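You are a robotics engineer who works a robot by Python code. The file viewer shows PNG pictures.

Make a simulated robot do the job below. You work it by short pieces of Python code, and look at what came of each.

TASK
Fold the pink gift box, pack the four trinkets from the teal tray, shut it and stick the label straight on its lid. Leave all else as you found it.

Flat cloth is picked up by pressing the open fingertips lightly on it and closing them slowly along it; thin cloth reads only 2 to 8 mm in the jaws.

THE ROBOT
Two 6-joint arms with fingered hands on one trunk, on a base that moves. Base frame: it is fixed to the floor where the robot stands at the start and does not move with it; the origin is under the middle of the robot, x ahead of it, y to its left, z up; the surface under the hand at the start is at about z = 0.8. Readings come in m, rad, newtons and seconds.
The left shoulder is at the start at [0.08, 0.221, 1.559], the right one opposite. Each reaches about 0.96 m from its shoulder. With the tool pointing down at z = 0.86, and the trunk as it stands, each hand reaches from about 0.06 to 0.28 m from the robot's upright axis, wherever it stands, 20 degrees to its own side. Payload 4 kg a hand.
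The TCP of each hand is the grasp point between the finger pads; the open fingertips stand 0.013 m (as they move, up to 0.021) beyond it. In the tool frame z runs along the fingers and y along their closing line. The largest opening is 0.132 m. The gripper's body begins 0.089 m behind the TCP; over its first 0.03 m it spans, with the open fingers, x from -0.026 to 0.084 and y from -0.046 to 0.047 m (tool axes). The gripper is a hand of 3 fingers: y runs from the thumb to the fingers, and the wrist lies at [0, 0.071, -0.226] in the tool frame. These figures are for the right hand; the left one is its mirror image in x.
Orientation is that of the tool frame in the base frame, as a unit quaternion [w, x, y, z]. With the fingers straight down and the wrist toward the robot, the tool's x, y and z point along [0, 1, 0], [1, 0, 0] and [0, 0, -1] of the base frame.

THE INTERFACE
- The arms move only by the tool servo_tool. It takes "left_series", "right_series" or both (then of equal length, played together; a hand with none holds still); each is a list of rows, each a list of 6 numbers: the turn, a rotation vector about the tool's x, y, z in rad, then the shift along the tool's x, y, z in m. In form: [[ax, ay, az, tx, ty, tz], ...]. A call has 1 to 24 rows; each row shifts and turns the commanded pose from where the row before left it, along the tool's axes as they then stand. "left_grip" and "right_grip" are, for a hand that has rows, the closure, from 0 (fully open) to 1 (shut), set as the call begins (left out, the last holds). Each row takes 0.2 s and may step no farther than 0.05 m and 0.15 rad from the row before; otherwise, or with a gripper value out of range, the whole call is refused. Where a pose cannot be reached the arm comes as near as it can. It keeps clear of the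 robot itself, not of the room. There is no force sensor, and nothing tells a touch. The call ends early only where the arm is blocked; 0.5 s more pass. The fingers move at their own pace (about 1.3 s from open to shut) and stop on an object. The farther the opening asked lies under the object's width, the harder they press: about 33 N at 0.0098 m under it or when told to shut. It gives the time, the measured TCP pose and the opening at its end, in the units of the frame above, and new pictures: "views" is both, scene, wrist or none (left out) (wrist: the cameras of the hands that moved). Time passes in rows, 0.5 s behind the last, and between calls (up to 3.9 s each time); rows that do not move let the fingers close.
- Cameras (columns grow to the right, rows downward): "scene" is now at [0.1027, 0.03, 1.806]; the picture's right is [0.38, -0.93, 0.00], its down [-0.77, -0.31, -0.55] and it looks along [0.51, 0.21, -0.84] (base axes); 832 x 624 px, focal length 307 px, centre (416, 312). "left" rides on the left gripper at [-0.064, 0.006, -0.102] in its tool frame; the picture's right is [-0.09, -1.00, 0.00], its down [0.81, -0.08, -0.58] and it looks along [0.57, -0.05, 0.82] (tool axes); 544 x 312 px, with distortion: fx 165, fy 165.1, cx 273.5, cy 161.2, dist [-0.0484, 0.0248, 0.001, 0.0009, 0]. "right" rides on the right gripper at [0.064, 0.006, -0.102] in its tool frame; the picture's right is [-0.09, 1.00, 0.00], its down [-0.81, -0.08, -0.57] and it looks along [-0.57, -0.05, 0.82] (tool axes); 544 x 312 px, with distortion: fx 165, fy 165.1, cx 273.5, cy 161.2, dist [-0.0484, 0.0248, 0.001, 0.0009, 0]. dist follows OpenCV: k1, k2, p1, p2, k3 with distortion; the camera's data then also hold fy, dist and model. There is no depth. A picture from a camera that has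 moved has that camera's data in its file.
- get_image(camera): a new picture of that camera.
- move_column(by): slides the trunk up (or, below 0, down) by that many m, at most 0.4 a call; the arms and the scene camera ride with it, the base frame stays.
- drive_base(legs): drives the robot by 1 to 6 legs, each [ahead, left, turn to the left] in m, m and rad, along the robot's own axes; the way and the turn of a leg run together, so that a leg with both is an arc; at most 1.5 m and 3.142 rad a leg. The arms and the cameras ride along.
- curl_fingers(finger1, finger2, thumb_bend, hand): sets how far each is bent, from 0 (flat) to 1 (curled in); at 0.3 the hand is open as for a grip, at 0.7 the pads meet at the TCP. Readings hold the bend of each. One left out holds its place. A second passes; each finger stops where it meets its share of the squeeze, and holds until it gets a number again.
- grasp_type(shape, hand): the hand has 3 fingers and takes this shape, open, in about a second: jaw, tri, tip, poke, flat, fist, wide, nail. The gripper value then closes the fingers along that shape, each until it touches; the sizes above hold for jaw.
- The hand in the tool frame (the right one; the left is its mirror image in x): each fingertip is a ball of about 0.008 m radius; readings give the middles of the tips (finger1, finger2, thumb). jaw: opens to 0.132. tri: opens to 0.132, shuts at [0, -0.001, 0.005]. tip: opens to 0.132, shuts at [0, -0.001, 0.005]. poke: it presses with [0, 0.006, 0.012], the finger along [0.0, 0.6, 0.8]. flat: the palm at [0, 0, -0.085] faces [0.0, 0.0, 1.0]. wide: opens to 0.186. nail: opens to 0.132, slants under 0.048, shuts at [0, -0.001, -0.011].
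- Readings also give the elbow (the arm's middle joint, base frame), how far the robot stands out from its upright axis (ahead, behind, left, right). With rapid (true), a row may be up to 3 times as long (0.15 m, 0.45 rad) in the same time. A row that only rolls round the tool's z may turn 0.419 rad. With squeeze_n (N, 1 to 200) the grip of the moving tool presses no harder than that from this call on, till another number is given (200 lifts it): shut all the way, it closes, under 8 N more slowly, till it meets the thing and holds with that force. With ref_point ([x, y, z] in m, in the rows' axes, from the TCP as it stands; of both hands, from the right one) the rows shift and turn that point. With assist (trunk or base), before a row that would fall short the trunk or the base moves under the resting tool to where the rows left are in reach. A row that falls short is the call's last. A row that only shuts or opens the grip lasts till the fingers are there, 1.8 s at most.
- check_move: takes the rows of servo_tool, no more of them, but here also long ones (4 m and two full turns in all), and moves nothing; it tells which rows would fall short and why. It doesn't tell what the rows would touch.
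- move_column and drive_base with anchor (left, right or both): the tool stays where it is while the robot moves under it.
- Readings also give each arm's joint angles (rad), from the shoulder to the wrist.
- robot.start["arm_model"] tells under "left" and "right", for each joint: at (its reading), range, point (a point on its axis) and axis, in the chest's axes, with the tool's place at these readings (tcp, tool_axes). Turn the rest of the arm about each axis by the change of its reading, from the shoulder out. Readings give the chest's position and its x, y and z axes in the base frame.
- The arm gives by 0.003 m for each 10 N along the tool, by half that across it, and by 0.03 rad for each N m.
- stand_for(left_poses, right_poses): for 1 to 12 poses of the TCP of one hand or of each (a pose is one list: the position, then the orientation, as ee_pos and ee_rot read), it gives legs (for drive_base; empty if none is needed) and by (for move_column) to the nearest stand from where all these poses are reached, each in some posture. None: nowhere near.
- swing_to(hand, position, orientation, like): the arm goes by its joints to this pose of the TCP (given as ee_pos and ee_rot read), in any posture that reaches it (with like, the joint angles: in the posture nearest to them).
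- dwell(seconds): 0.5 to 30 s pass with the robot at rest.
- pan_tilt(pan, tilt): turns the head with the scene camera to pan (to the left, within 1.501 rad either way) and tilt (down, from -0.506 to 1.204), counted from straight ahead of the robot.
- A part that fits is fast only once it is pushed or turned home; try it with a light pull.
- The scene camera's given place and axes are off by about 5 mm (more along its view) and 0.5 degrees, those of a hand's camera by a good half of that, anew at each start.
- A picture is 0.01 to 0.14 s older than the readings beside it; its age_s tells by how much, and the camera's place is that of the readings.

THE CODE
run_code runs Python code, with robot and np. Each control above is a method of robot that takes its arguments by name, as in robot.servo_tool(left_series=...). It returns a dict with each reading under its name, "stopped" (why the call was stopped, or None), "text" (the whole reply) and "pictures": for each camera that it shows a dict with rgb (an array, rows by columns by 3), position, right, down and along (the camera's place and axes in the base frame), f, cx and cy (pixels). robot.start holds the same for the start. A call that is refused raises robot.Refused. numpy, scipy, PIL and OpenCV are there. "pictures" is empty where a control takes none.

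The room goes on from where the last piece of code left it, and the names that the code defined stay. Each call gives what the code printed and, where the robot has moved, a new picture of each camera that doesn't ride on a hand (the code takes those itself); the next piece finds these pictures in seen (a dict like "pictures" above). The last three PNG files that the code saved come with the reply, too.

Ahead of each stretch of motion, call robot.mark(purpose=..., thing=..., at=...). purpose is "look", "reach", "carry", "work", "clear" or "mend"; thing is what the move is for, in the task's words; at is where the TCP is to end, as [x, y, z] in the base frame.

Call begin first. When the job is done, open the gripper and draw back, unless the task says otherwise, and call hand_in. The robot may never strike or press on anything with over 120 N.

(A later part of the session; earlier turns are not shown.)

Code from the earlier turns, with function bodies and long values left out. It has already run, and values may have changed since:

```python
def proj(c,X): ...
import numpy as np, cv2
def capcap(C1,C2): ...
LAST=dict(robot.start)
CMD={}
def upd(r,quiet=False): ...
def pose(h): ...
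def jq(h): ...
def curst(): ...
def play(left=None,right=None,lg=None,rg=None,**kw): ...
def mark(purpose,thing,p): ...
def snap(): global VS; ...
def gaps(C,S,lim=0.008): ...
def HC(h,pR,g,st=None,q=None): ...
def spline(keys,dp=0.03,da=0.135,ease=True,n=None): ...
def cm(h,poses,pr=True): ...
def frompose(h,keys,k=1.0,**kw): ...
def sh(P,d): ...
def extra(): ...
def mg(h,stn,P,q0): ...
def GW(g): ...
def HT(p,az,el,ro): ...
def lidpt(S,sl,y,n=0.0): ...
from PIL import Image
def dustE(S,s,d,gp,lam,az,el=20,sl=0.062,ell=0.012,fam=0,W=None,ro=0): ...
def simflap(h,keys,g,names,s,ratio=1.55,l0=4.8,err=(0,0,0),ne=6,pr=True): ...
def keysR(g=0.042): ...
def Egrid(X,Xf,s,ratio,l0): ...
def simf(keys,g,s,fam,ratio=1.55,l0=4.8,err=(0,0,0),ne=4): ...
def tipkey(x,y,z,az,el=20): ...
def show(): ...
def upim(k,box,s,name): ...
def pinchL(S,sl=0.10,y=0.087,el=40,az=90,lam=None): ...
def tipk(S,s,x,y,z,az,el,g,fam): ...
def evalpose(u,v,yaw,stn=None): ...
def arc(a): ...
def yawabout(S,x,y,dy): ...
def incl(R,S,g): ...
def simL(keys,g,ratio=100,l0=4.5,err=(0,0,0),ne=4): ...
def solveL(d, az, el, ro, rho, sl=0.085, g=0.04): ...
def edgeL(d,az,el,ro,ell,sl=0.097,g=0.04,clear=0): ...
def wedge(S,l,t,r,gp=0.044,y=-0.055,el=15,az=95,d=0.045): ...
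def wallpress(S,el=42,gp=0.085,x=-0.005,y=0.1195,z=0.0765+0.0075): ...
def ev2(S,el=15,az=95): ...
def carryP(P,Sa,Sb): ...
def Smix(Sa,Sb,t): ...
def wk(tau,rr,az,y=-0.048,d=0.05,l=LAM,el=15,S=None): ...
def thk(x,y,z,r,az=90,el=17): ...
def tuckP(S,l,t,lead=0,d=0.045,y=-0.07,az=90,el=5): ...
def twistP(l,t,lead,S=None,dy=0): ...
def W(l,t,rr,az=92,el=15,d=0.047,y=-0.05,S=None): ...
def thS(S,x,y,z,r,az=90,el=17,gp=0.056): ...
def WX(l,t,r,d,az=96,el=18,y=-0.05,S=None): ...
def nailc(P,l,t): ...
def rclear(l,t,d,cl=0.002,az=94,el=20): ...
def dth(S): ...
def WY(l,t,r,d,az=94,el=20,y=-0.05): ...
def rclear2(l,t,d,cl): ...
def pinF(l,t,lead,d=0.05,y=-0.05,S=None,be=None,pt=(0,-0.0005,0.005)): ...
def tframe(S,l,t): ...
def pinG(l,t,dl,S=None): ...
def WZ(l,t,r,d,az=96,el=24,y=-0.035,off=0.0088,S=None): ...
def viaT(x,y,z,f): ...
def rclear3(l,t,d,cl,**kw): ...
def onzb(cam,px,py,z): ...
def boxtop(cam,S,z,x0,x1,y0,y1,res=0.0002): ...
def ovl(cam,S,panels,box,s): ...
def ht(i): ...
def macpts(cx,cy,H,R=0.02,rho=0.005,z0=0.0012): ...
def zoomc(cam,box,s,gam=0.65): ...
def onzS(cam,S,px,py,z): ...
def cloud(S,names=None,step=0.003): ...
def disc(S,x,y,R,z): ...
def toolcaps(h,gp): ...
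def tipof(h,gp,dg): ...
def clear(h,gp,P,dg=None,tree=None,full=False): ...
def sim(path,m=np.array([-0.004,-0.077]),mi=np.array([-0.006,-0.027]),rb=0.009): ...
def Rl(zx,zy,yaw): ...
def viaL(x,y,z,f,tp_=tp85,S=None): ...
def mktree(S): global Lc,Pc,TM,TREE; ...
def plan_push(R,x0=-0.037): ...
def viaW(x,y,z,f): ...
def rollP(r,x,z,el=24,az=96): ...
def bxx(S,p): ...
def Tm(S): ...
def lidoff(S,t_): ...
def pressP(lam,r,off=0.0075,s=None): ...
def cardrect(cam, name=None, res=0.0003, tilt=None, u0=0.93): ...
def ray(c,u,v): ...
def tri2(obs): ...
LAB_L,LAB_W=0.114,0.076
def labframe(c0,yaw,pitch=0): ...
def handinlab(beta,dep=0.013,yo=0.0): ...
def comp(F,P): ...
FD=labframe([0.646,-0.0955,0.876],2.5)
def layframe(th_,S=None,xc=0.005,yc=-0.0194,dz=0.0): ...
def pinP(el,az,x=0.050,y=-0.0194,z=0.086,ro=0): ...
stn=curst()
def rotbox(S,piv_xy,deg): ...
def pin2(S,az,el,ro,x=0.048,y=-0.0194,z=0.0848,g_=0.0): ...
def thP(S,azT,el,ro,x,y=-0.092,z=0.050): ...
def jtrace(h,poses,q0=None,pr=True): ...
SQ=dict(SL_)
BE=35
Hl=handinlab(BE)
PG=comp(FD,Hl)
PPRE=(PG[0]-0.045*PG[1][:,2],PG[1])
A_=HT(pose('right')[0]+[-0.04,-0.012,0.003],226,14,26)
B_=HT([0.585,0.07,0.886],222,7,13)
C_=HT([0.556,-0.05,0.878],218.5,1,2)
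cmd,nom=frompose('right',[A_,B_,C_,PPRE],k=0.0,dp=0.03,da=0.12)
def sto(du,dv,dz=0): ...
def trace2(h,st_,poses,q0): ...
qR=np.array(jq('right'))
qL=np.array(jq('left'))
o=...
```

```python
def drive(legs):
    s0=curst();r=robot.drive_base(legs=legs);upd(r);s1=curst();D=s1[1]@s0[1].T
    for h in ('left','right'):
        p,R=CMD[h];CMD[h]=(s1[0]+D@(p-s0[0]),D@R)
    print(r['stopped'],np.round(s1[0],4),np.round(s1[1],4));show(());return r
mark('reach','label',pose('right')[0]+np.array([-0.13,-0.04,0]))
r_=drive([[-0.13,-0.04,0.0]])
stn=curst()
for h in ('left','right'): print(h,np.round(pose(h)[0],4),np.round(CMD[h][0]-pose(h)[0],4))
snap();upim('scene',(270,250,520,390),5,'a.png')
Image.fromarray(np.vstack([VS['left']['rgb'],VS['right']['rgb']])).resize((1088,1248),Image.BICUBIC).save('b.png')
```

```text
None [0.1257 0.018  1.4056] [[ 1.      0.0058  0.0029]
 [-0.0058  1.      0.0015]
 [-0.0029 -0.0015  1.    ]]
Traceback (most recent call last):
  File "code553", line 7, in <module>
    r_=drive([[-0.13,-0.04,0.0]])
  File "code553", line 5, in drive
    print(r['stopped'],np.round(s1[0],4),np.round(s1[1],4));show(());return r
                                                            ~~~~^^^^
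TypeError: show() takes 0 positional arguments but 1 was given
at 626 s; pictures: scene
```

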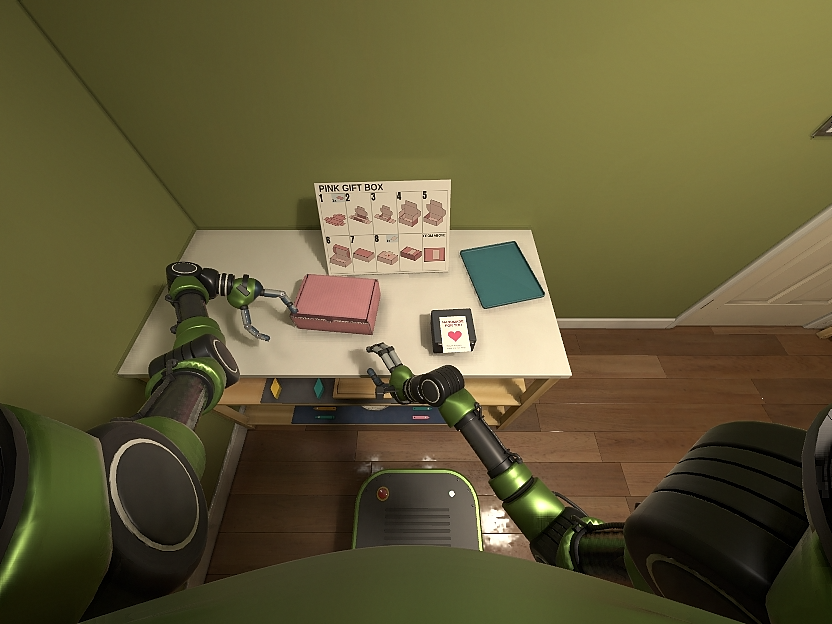

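```python
stn=curst()
for h in ('left','right'): print(h,np.round(pose(h)[0],4),np.round(CMD[h][0]-pose(h)[0],4))
snap();upim('scene',(415,295,495,365),14,'a.png');upim('scene',(280,262,390,342),12,'c.png')
Image.fromarray(np.vstack([VS['left']['rgb'],VS['right']['rgb']])).resize((1088,1248),Image.BICUBIC).save('b.png')
def labc(F): return np.array([F[0]+F[1]@np.array([sx*LAB_L/2,sy*LAB_W/2,0]) for sx,sy in ((-1,1),(-1,-1),(1,1),(1,-1))])
print(np.round(proj(VS['scene'],labc(FD)),1))
print(np.round(proj(VS['scene'],np.array([lidpt(SQ,s,y) for s,y in ((0,0.11),(0,-0.11),(0.15,0.11),(0.15,-0.11))])),1))
```

```text
left [0.6584 0.3922 0.9171] [-0.0005  0.     -0.0011]
right [0.5597 0.1322 0.887 ] [-0.0015  0.002   0.0008]
[[443.2 352. ]
 [470.6 350.7]
 [439.4 316.7]
 [465.  315.6]]
[[307.8 274.4]
 [375.1 279.3]
 [293.6 313.2]
 [366.8 319. ]]
at 626 s; pictures: a.png, c.png, b.png
```

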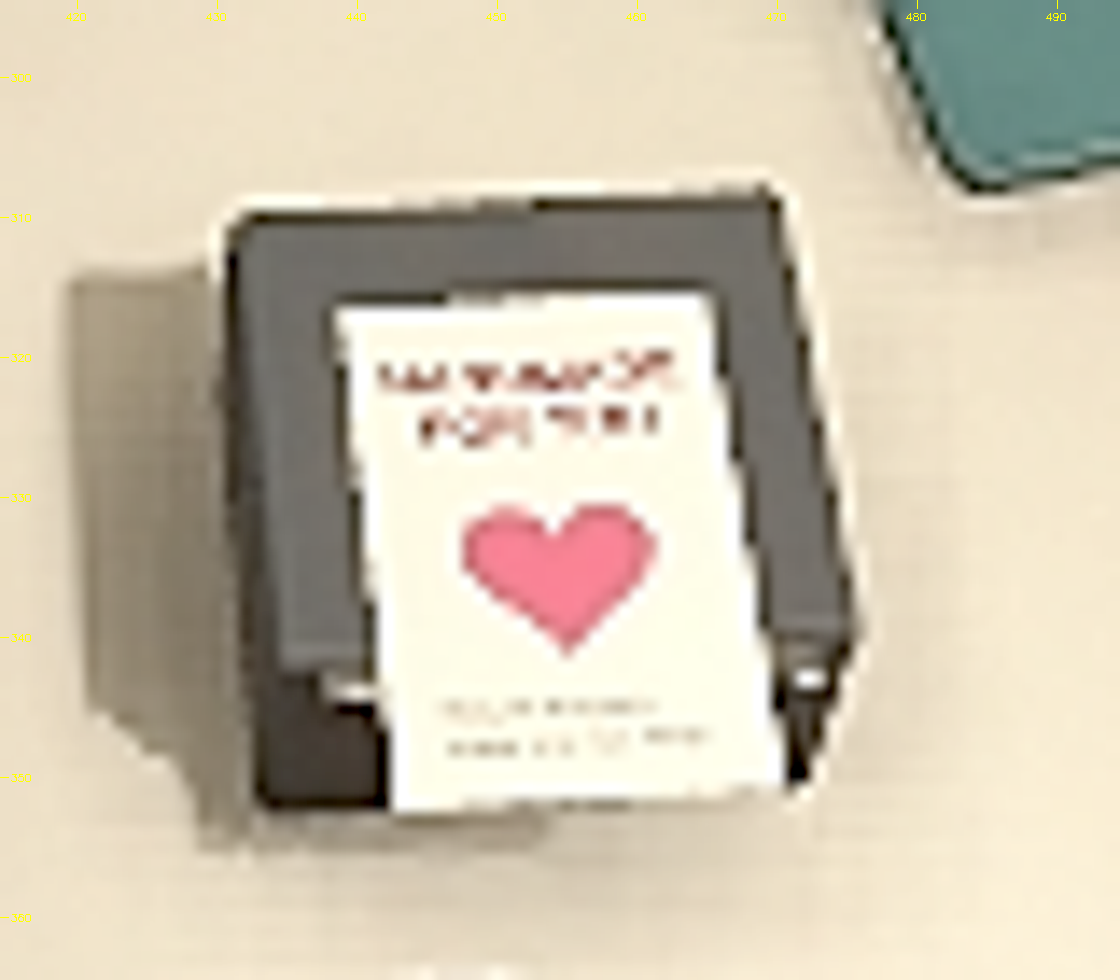

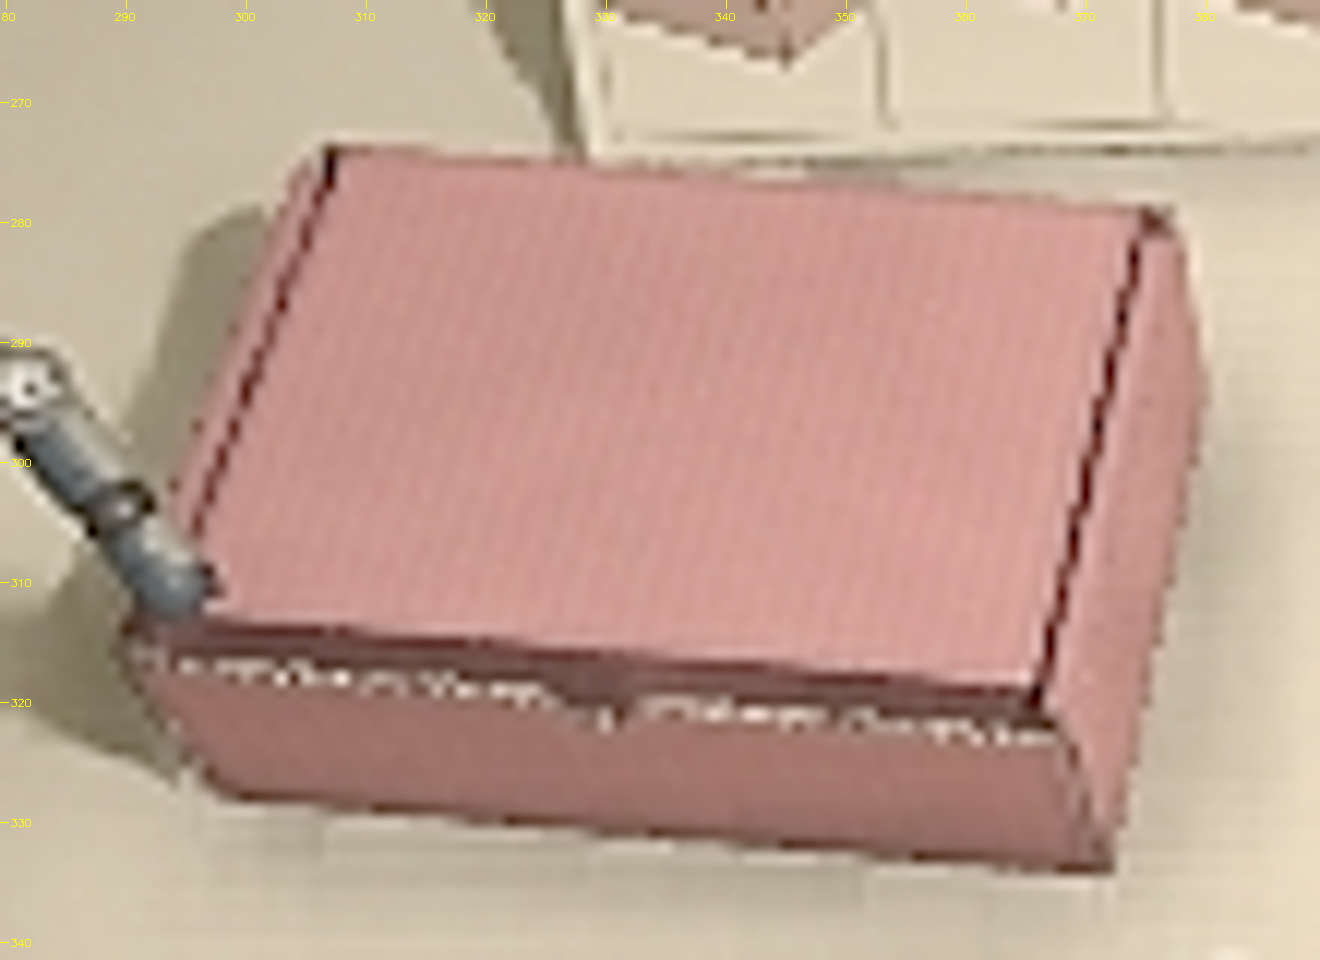

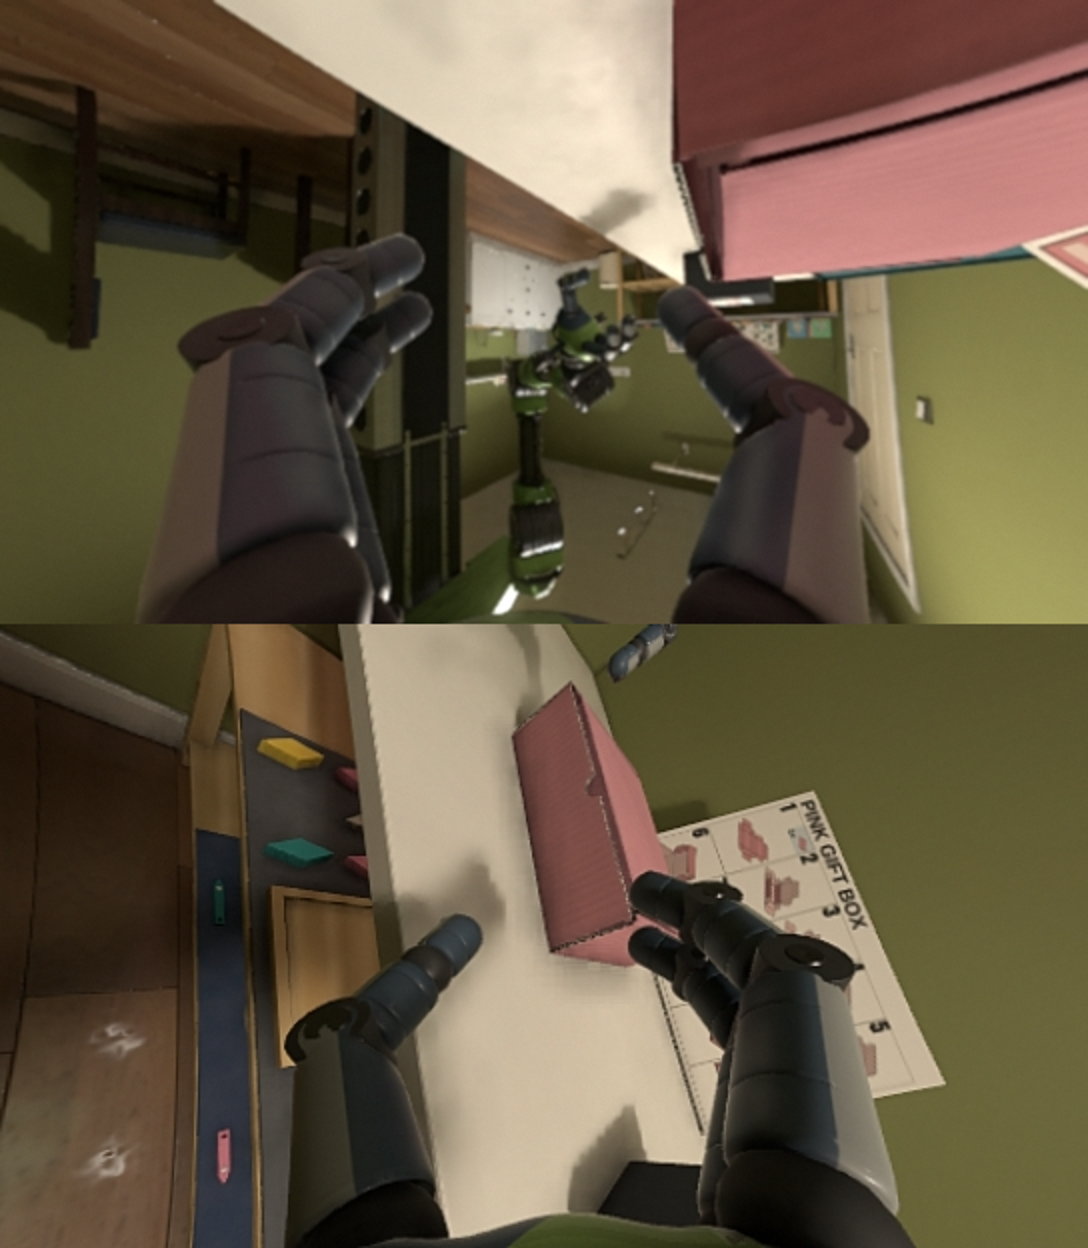

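```python
BE=25;Hl=handinlab(BE);PG=comp(FD,Hl);PPRE=(PG[0]-0.042*PG[1][:,2],PG[1]);print(np.round(PG[0],4),np.round(PPRE[0],4))
B_=HT([0.545,0.02,0.882],217,7,13);C_=HT([0.545,-0.085,0.877],209,1,2)
cmd,nom=frompose('right',[B_,C_,PPRE],k=0.0,dp=0.03,da=0.12)
o=jtrace('right',nom+[PG]);ok=cm('right',cmd+[PG,sh(PG,[-0.02,0,0.04])])
```

```text
[ 0.5981 -0.0995  0.8765] [ 0.5608 -0.1189  0.8765]
0 m 0.71 dq 0.04 [-0.58 -0.26  1.86  0.5  -1.05 -0.07] [0.556 0.116 0.886]
1 m 0.67 dq 0.08 [-0.55 -0.33  1.89  0.46 -0.97 -0.12] [0.551 0.088 0.885]
2 m 0.65 dq 0.08 [-0.51 -0.39  1.91  0.44 -0.89 -0.19] [0.547 0.06  0.884]
3 m 0.64 dq 0.08 [-0.46 -0.45  1.92  0.42 -0.81 -0.26] [0.545 0.032 0.883]
4 m 0.64 dq 0.09 [-0.39 -0.49  1.93  0.43 -0.74 -0.35] [0.545 0.004 0.881]
5 m 0.63 dq 0.11 [-0.31 -0.53  1.92  0.45 -0.67 -0.46] [ 0.545 -0.024  0.88 ]
6 m 0.60 dq 0.14 [-0.22 -0.55  1.91  0.51 -0.63 -0.6 ] [ 0.545 -0.052  0.878]
7 m 0.58 dq 0.18 [-0.09 -0.57  1.91  0.61 -0.62 -0.77] [ 0.545 -0.081  0.877]
8 m 0.59 dq 0.17 [ 0.04 -0.56  1.89  0.7  -0.66 -0.95] [ 0.553 -0.107  0.877]
9 m 0.61 dq 0.06 [ 0.1  -0.54  1.88  0.73 -0.69 -1.01] [ 0.561 -0.119  0.876]
10 m 0.70 dq 0.19 [-0.02 -0.45  1.82  0.61 -0.65 -0.82] [ 0.598 -0.099  0.876]
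   CM: every row is in reach
at 626 s; pictures: scene
```

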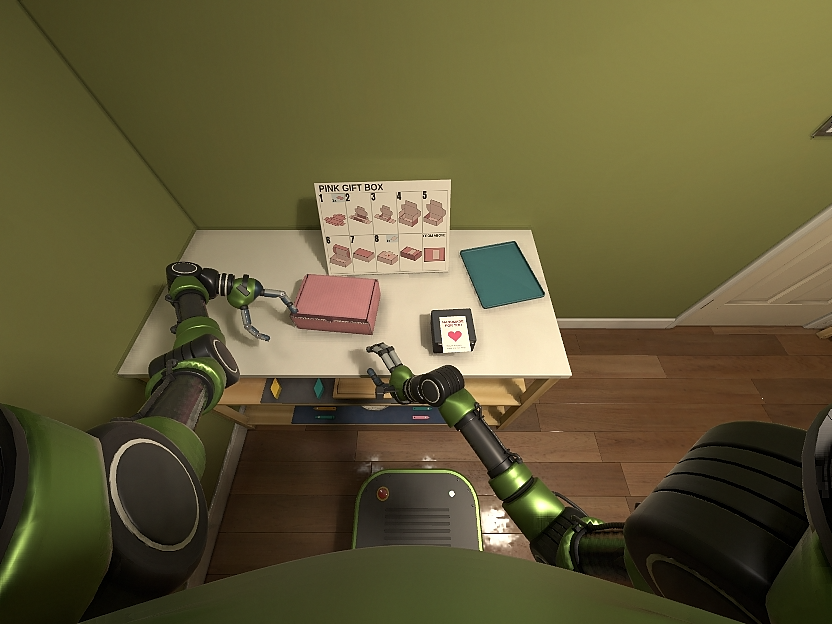

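```python
mark('reach','label',PPRE[0])
play(right=cmd,rg=GW(0.032))
snap();upim('right',(150,40,420,280),5,'a.png');upim('scene',(400,295,520,410),9,'c.png')
print(np.round(proj(VS['right'],labc(FD)),1));print(LAST['right_fingertips'])
```

```text
left p [0.6578 0.3921 0.9177] err mm [-0.1 -0.1  1.7] deg [-0.1  0.2 -0. ] gap 0.0854 q [ 0.61  0.71  0.7   1.05 -1.87  2.27]
right p [ 0.5614 -0.1221  0.8754] err mm [ 0.6 -3.2 -1.1] deg [-0.1  0.1  0.2] gap 0.033 q [ 0.12 -0.55  1.88  0.74 -0.71 -1.03]
[[270.3  81.2]
 [277.4 168.3]
 [274.9 103.6]
 [278.8 152.7]]
[[0.012, 0.0242, 0.0044], [-0.0119, 0.0233, 0.005], [0.0002, -0.0251, 0.0041]]
at 628 s; pictures: scene, a.png, c.png
```

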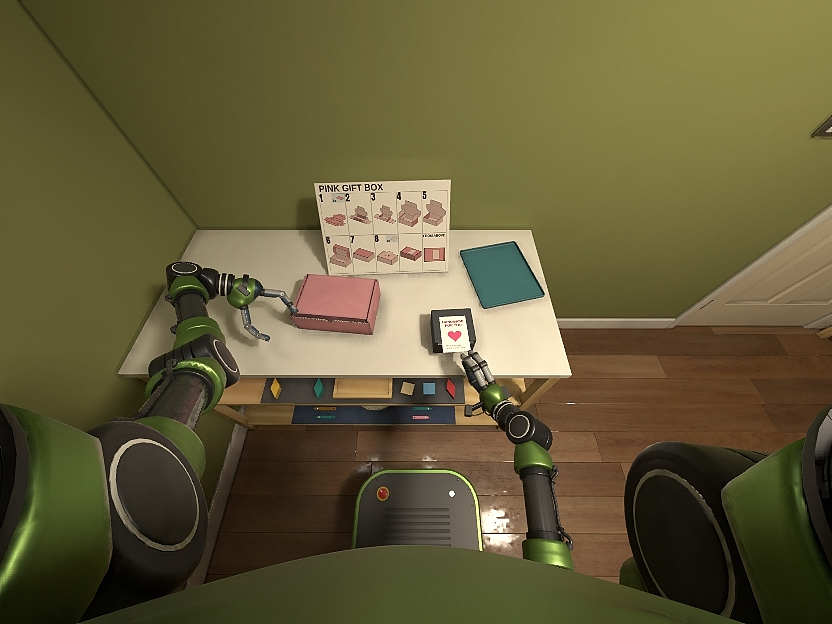

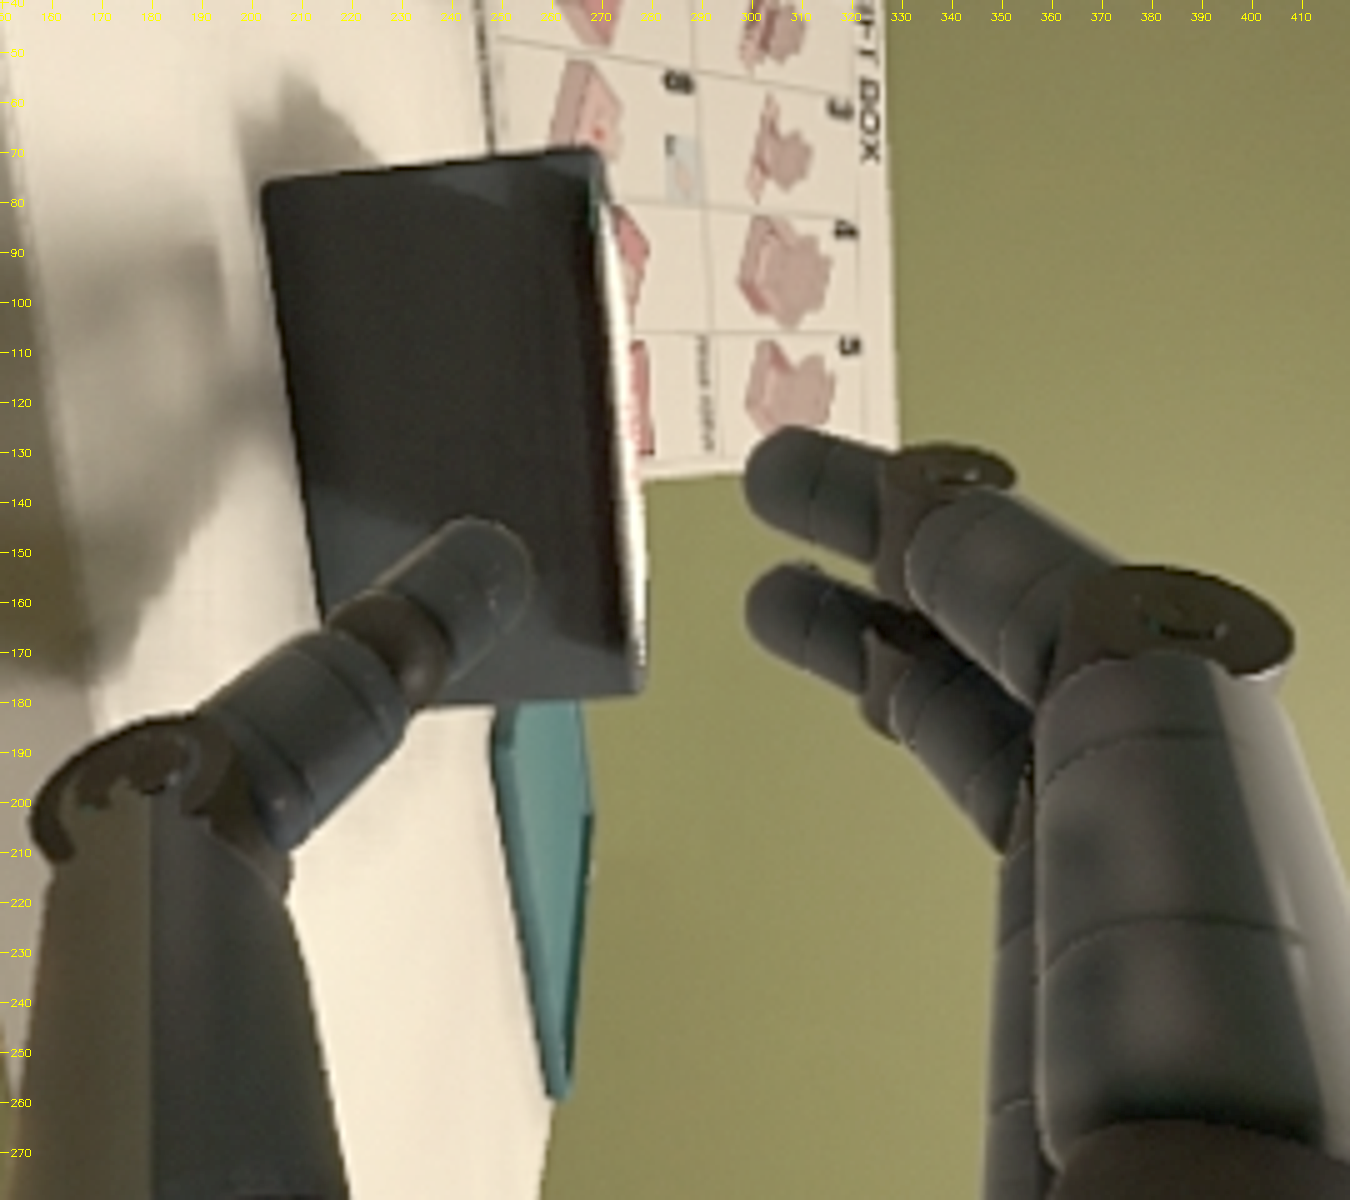

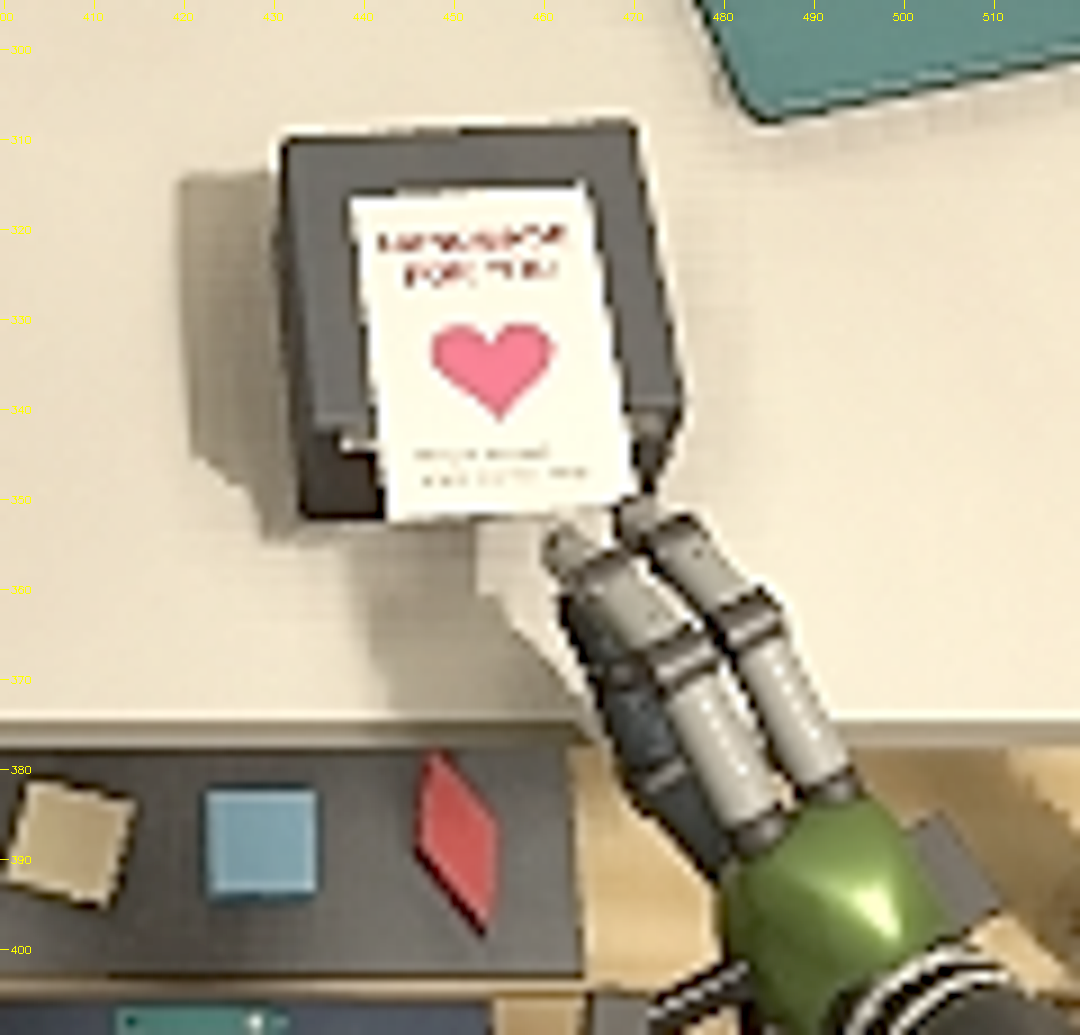

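```python
FD=labframe([0.6455,-0.0955,0.8753],2.5);Hl=handinlab(BE,dep=0.0125);PG=comp(FD,Hl)
cmd,nom=frompose('right',[PG],k=0.5,dp=0.016)
print(len(cmd));mark('reach','label',PG[0])
play(right=cmd)
print(np.round(pose('right')[0]-PG[0],4))
snap();upim('right',(190,60,380,230),7,'a.png');upim('scene',(420,300,500,380),12,'c.png')
print(np.round(proj(VS['right'],labc(FD)),1))
```

```text
4
left p [0.6576 0.3922 0.9176] err mm [-0.3 -0.   1.6] deg [-0.1  0.2 -0. ] gap 0.0854 q [ 0.61  0.71  0.7   1.06 -1.87  2.27]
right p [ 0.5989 -0.1011  0.8773] err mm [ 2.2 -3.2  1. ] deg [-0.2  0.2 -0.2] gap 0.033 q [-0.01 -0.46  1.84  0.61 -0.66 -0.83]
[ 0.0019 -0.0016  0.0015]
[[268.9  94.3]
 [278.5 206.2]
 [275.1 113.6]
 [279.7 169.8]]
at 630 s; pictures: scene, a.png, c.png
```

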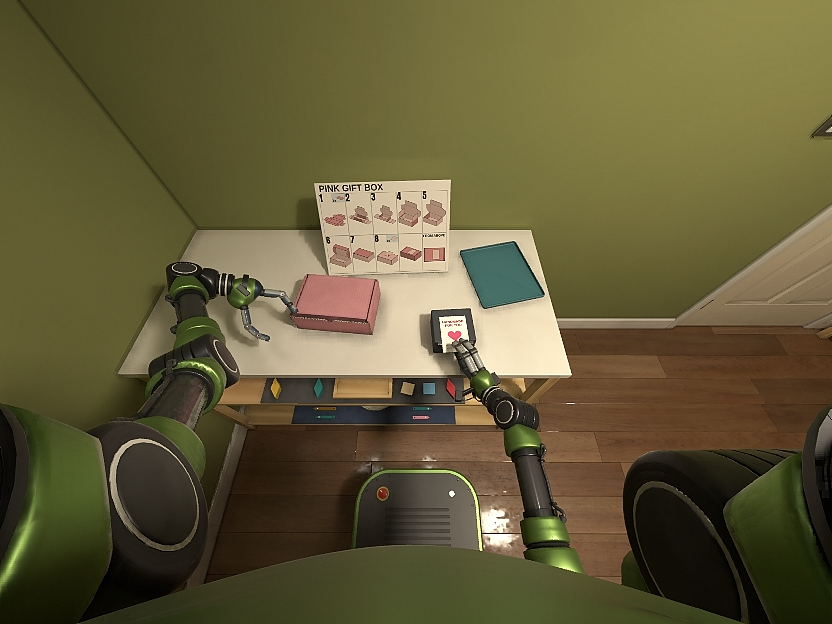

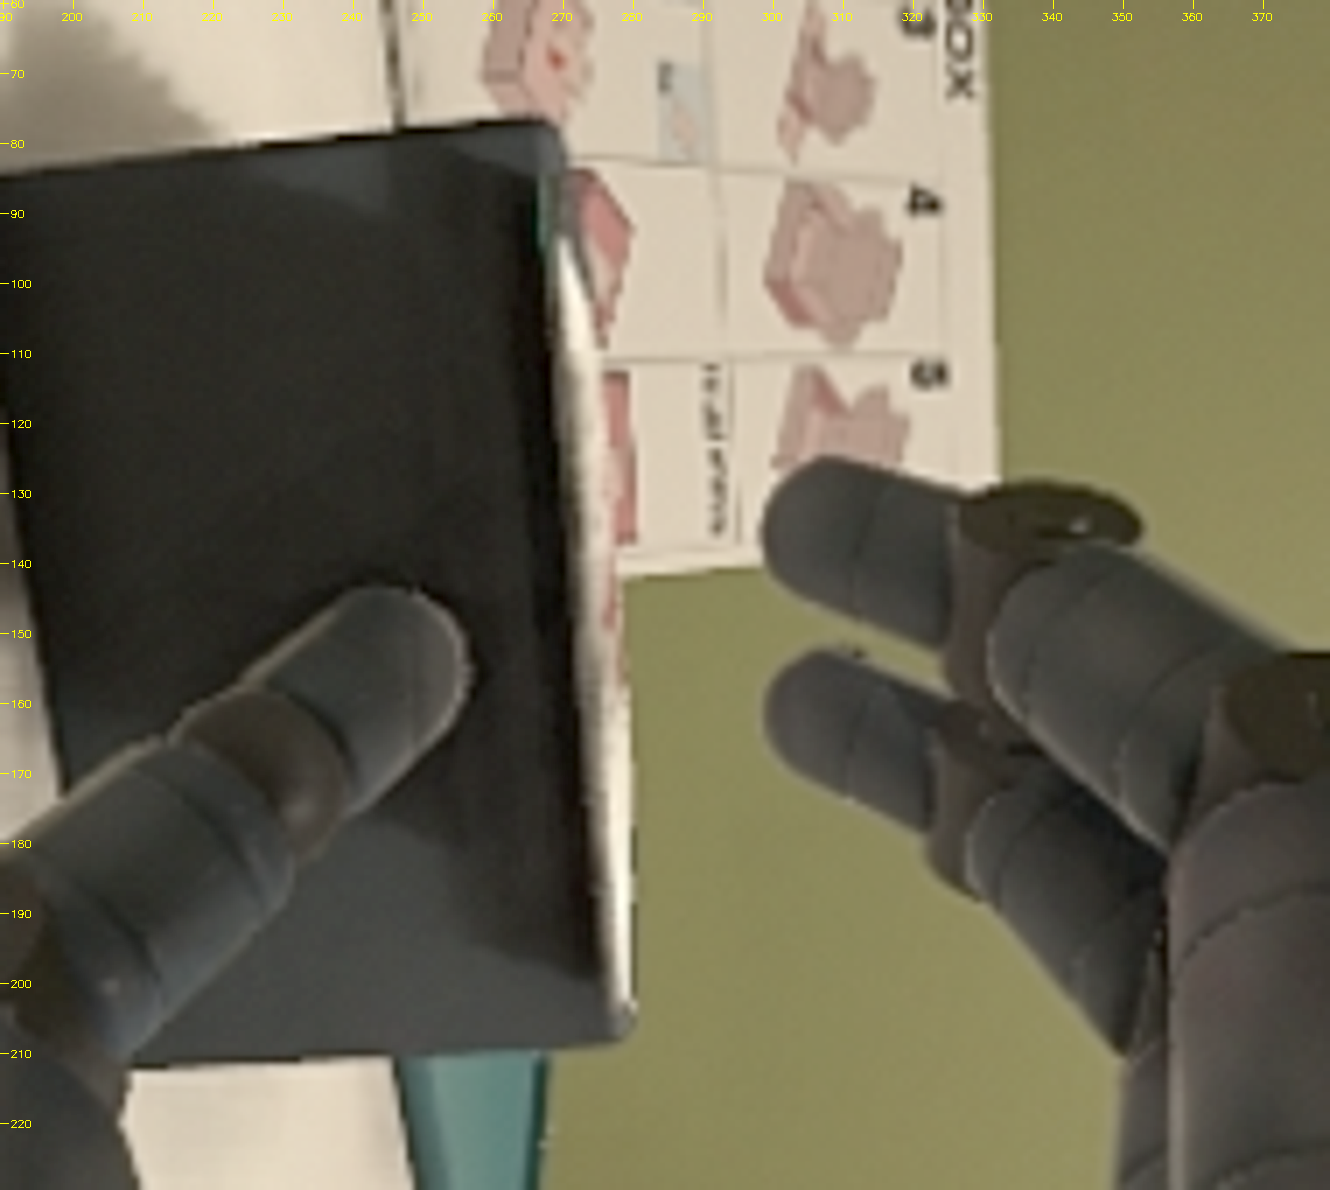

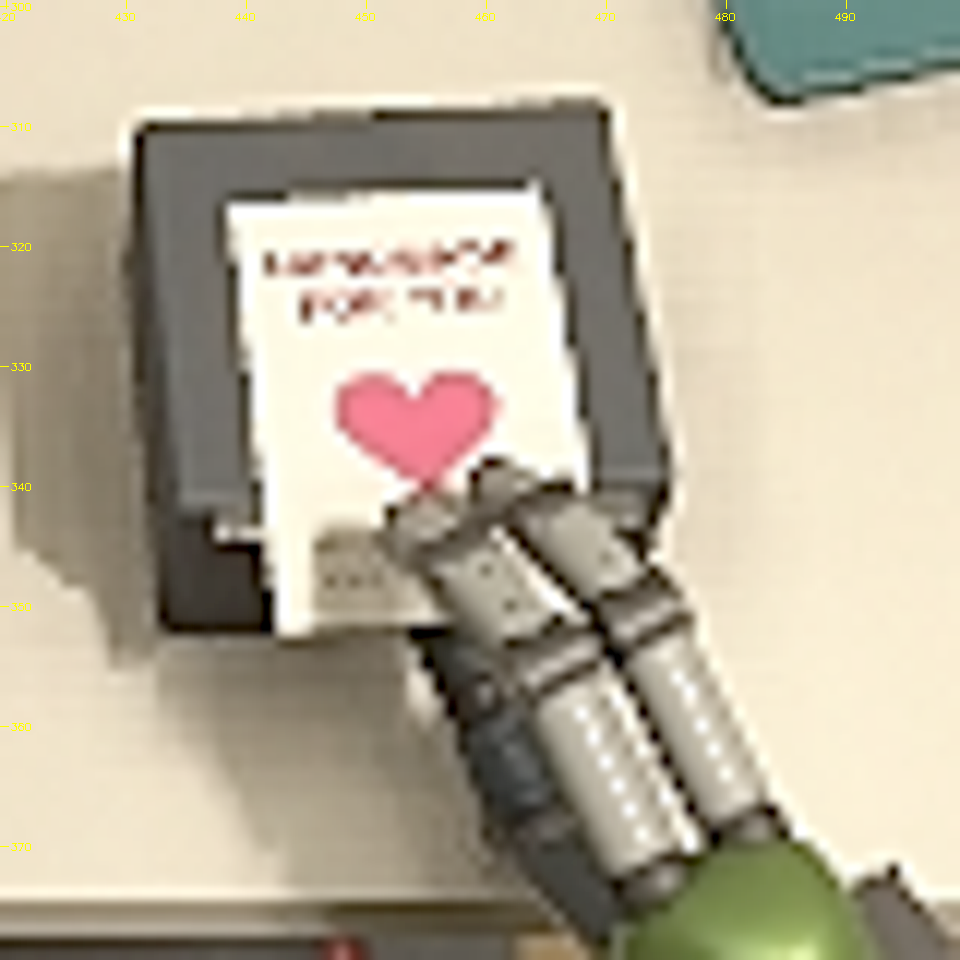

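```python
P1=sh(CMD['right'],[-0.003,0.0,-0.0015]);mark('reach','label',pose('right')[0]+np.array([-0.003,0,-0.0015]))
play(right=[P1,P1,P1],rg=1.0,squeeze_n=18)
print(LAST['right_fingertips'],LAST['right_bend'])
snap();upim('right',(190,60,380,230),7,'a.png');upim('scene',(420,300,500,380),12,'c.png')
```

```text
left p [0.6576 0.3922 0.9177] err mm [-0.3 -0.   1.7] deg [-0.1  0.2 -0. ] gap 0.0854 q [ 0.61  0.71  0.7   1.06 -1.87  2.27]
right p [ 0.5944 -0.1017  0.8748] err mm [ 0.7 -3.8 -0. ] deg [-0.2  0.2 -0.2] gap 0.0081 q [-0.   -0.47  1.83  0.62 -0.65 -0.84]
[[0.0117, 0.0106, 0.0063], [-0.0126, 0.0111, 0.0051], [-0.0001, -0.014, 0.0039]] [0.68, 0.68, 0.66]
at 631 s; pictures: scene, a.png, c.png
```

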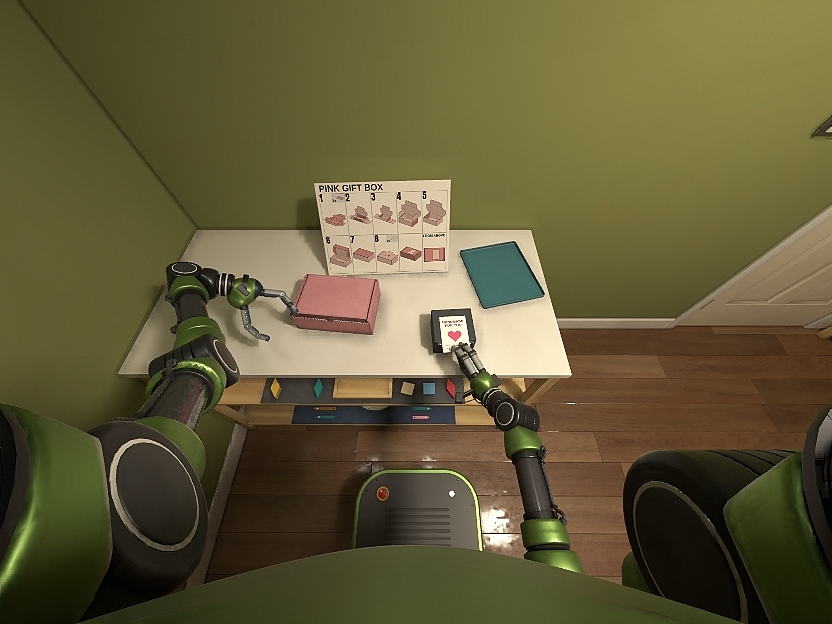

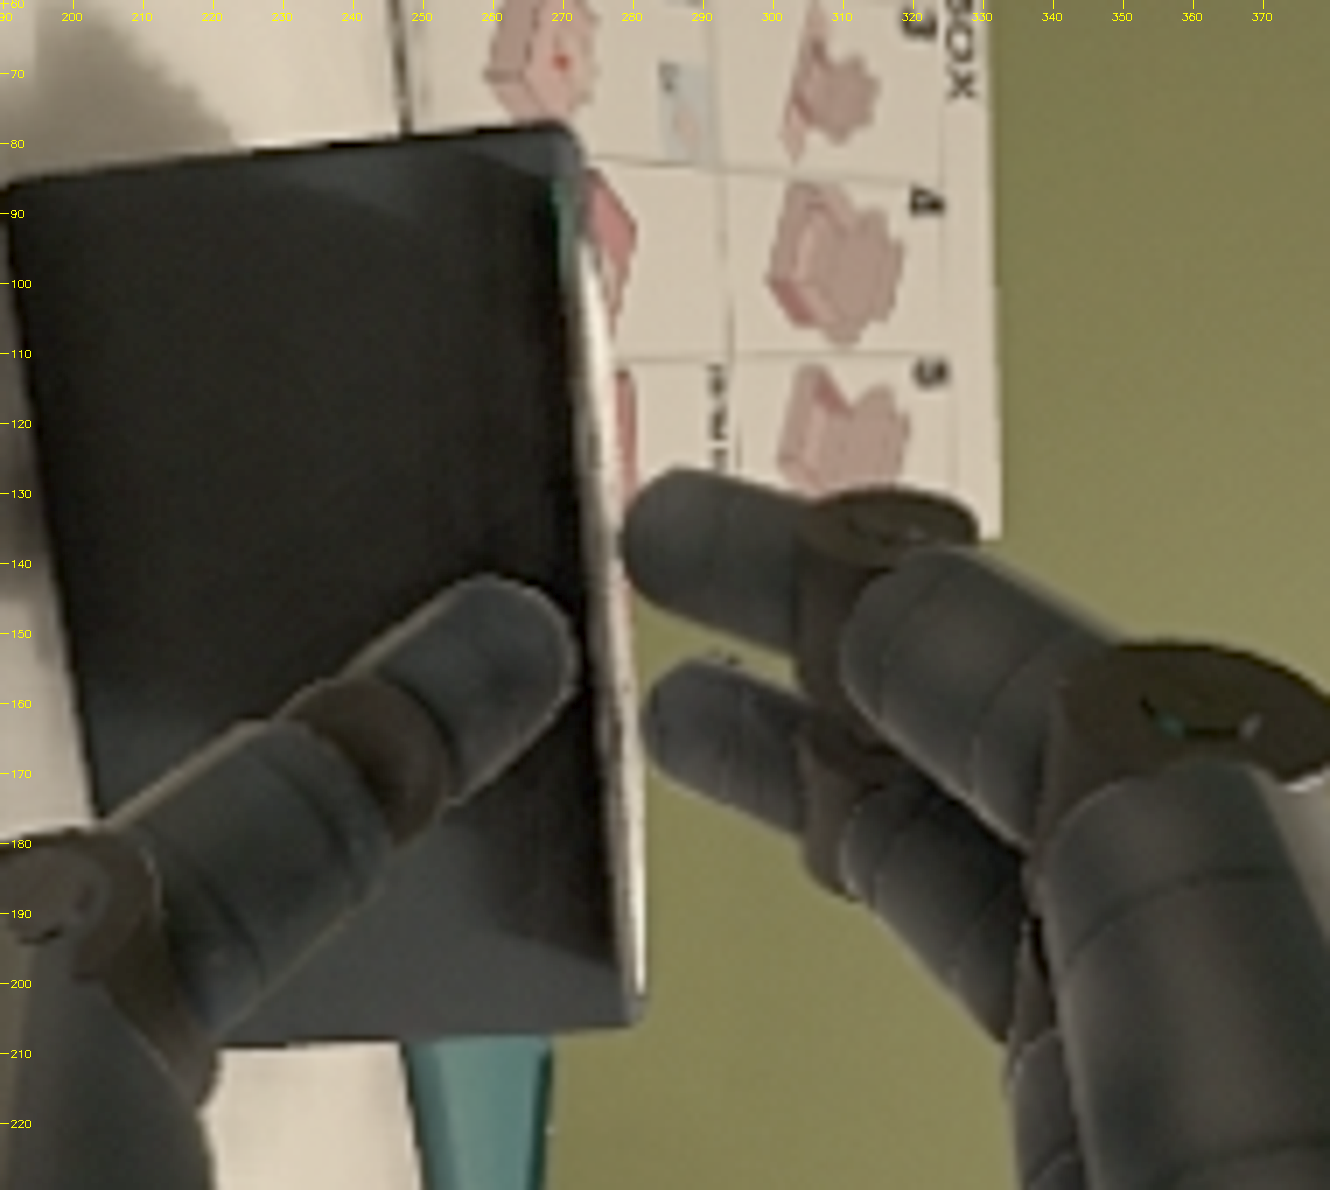

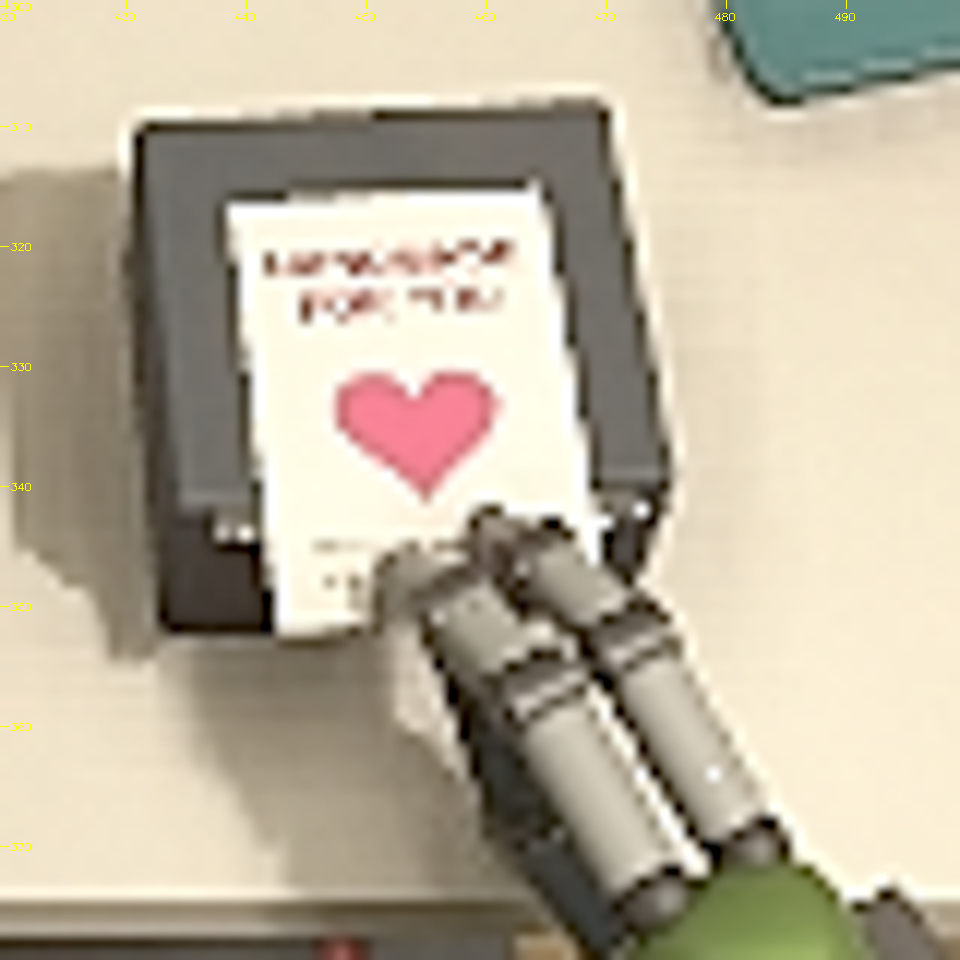

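```python
upd(robot.dwell(seconds=0.5));show()
print(LAST['right_fingertips'],LAST['right_bend'])
snap();upim('right',(190,60,380,230),7,'a.png');upim('scene',(420,300,500,380),12,'c.png')
```

```text
left p [0.6575 0.3922 0.9176] err mm [-0.4 -0.   1.6] deg [-0.1  0.2 -0. ] gap 0.0854 q [ 0.61  0.71  0.7   1.05 -1.87  2.27]
right p [ 0.5945 -0.1017  0.8752] err mm [ 0.8 -3.8  0.3] deg [-0.1  0.1 -0.1] gap 0.0 q [-0.   -0.47  1.83  0.62 -0.65 -0.84]
[[0.0123, 0.0068, 0.0056], [-0.0122, 0.0066, 0.0059], [-0.0007, -0.0084, 0.0036]] [0.7, 0.7, 0.7]
at 632 s; pictures: scene, a.png, c.png
```

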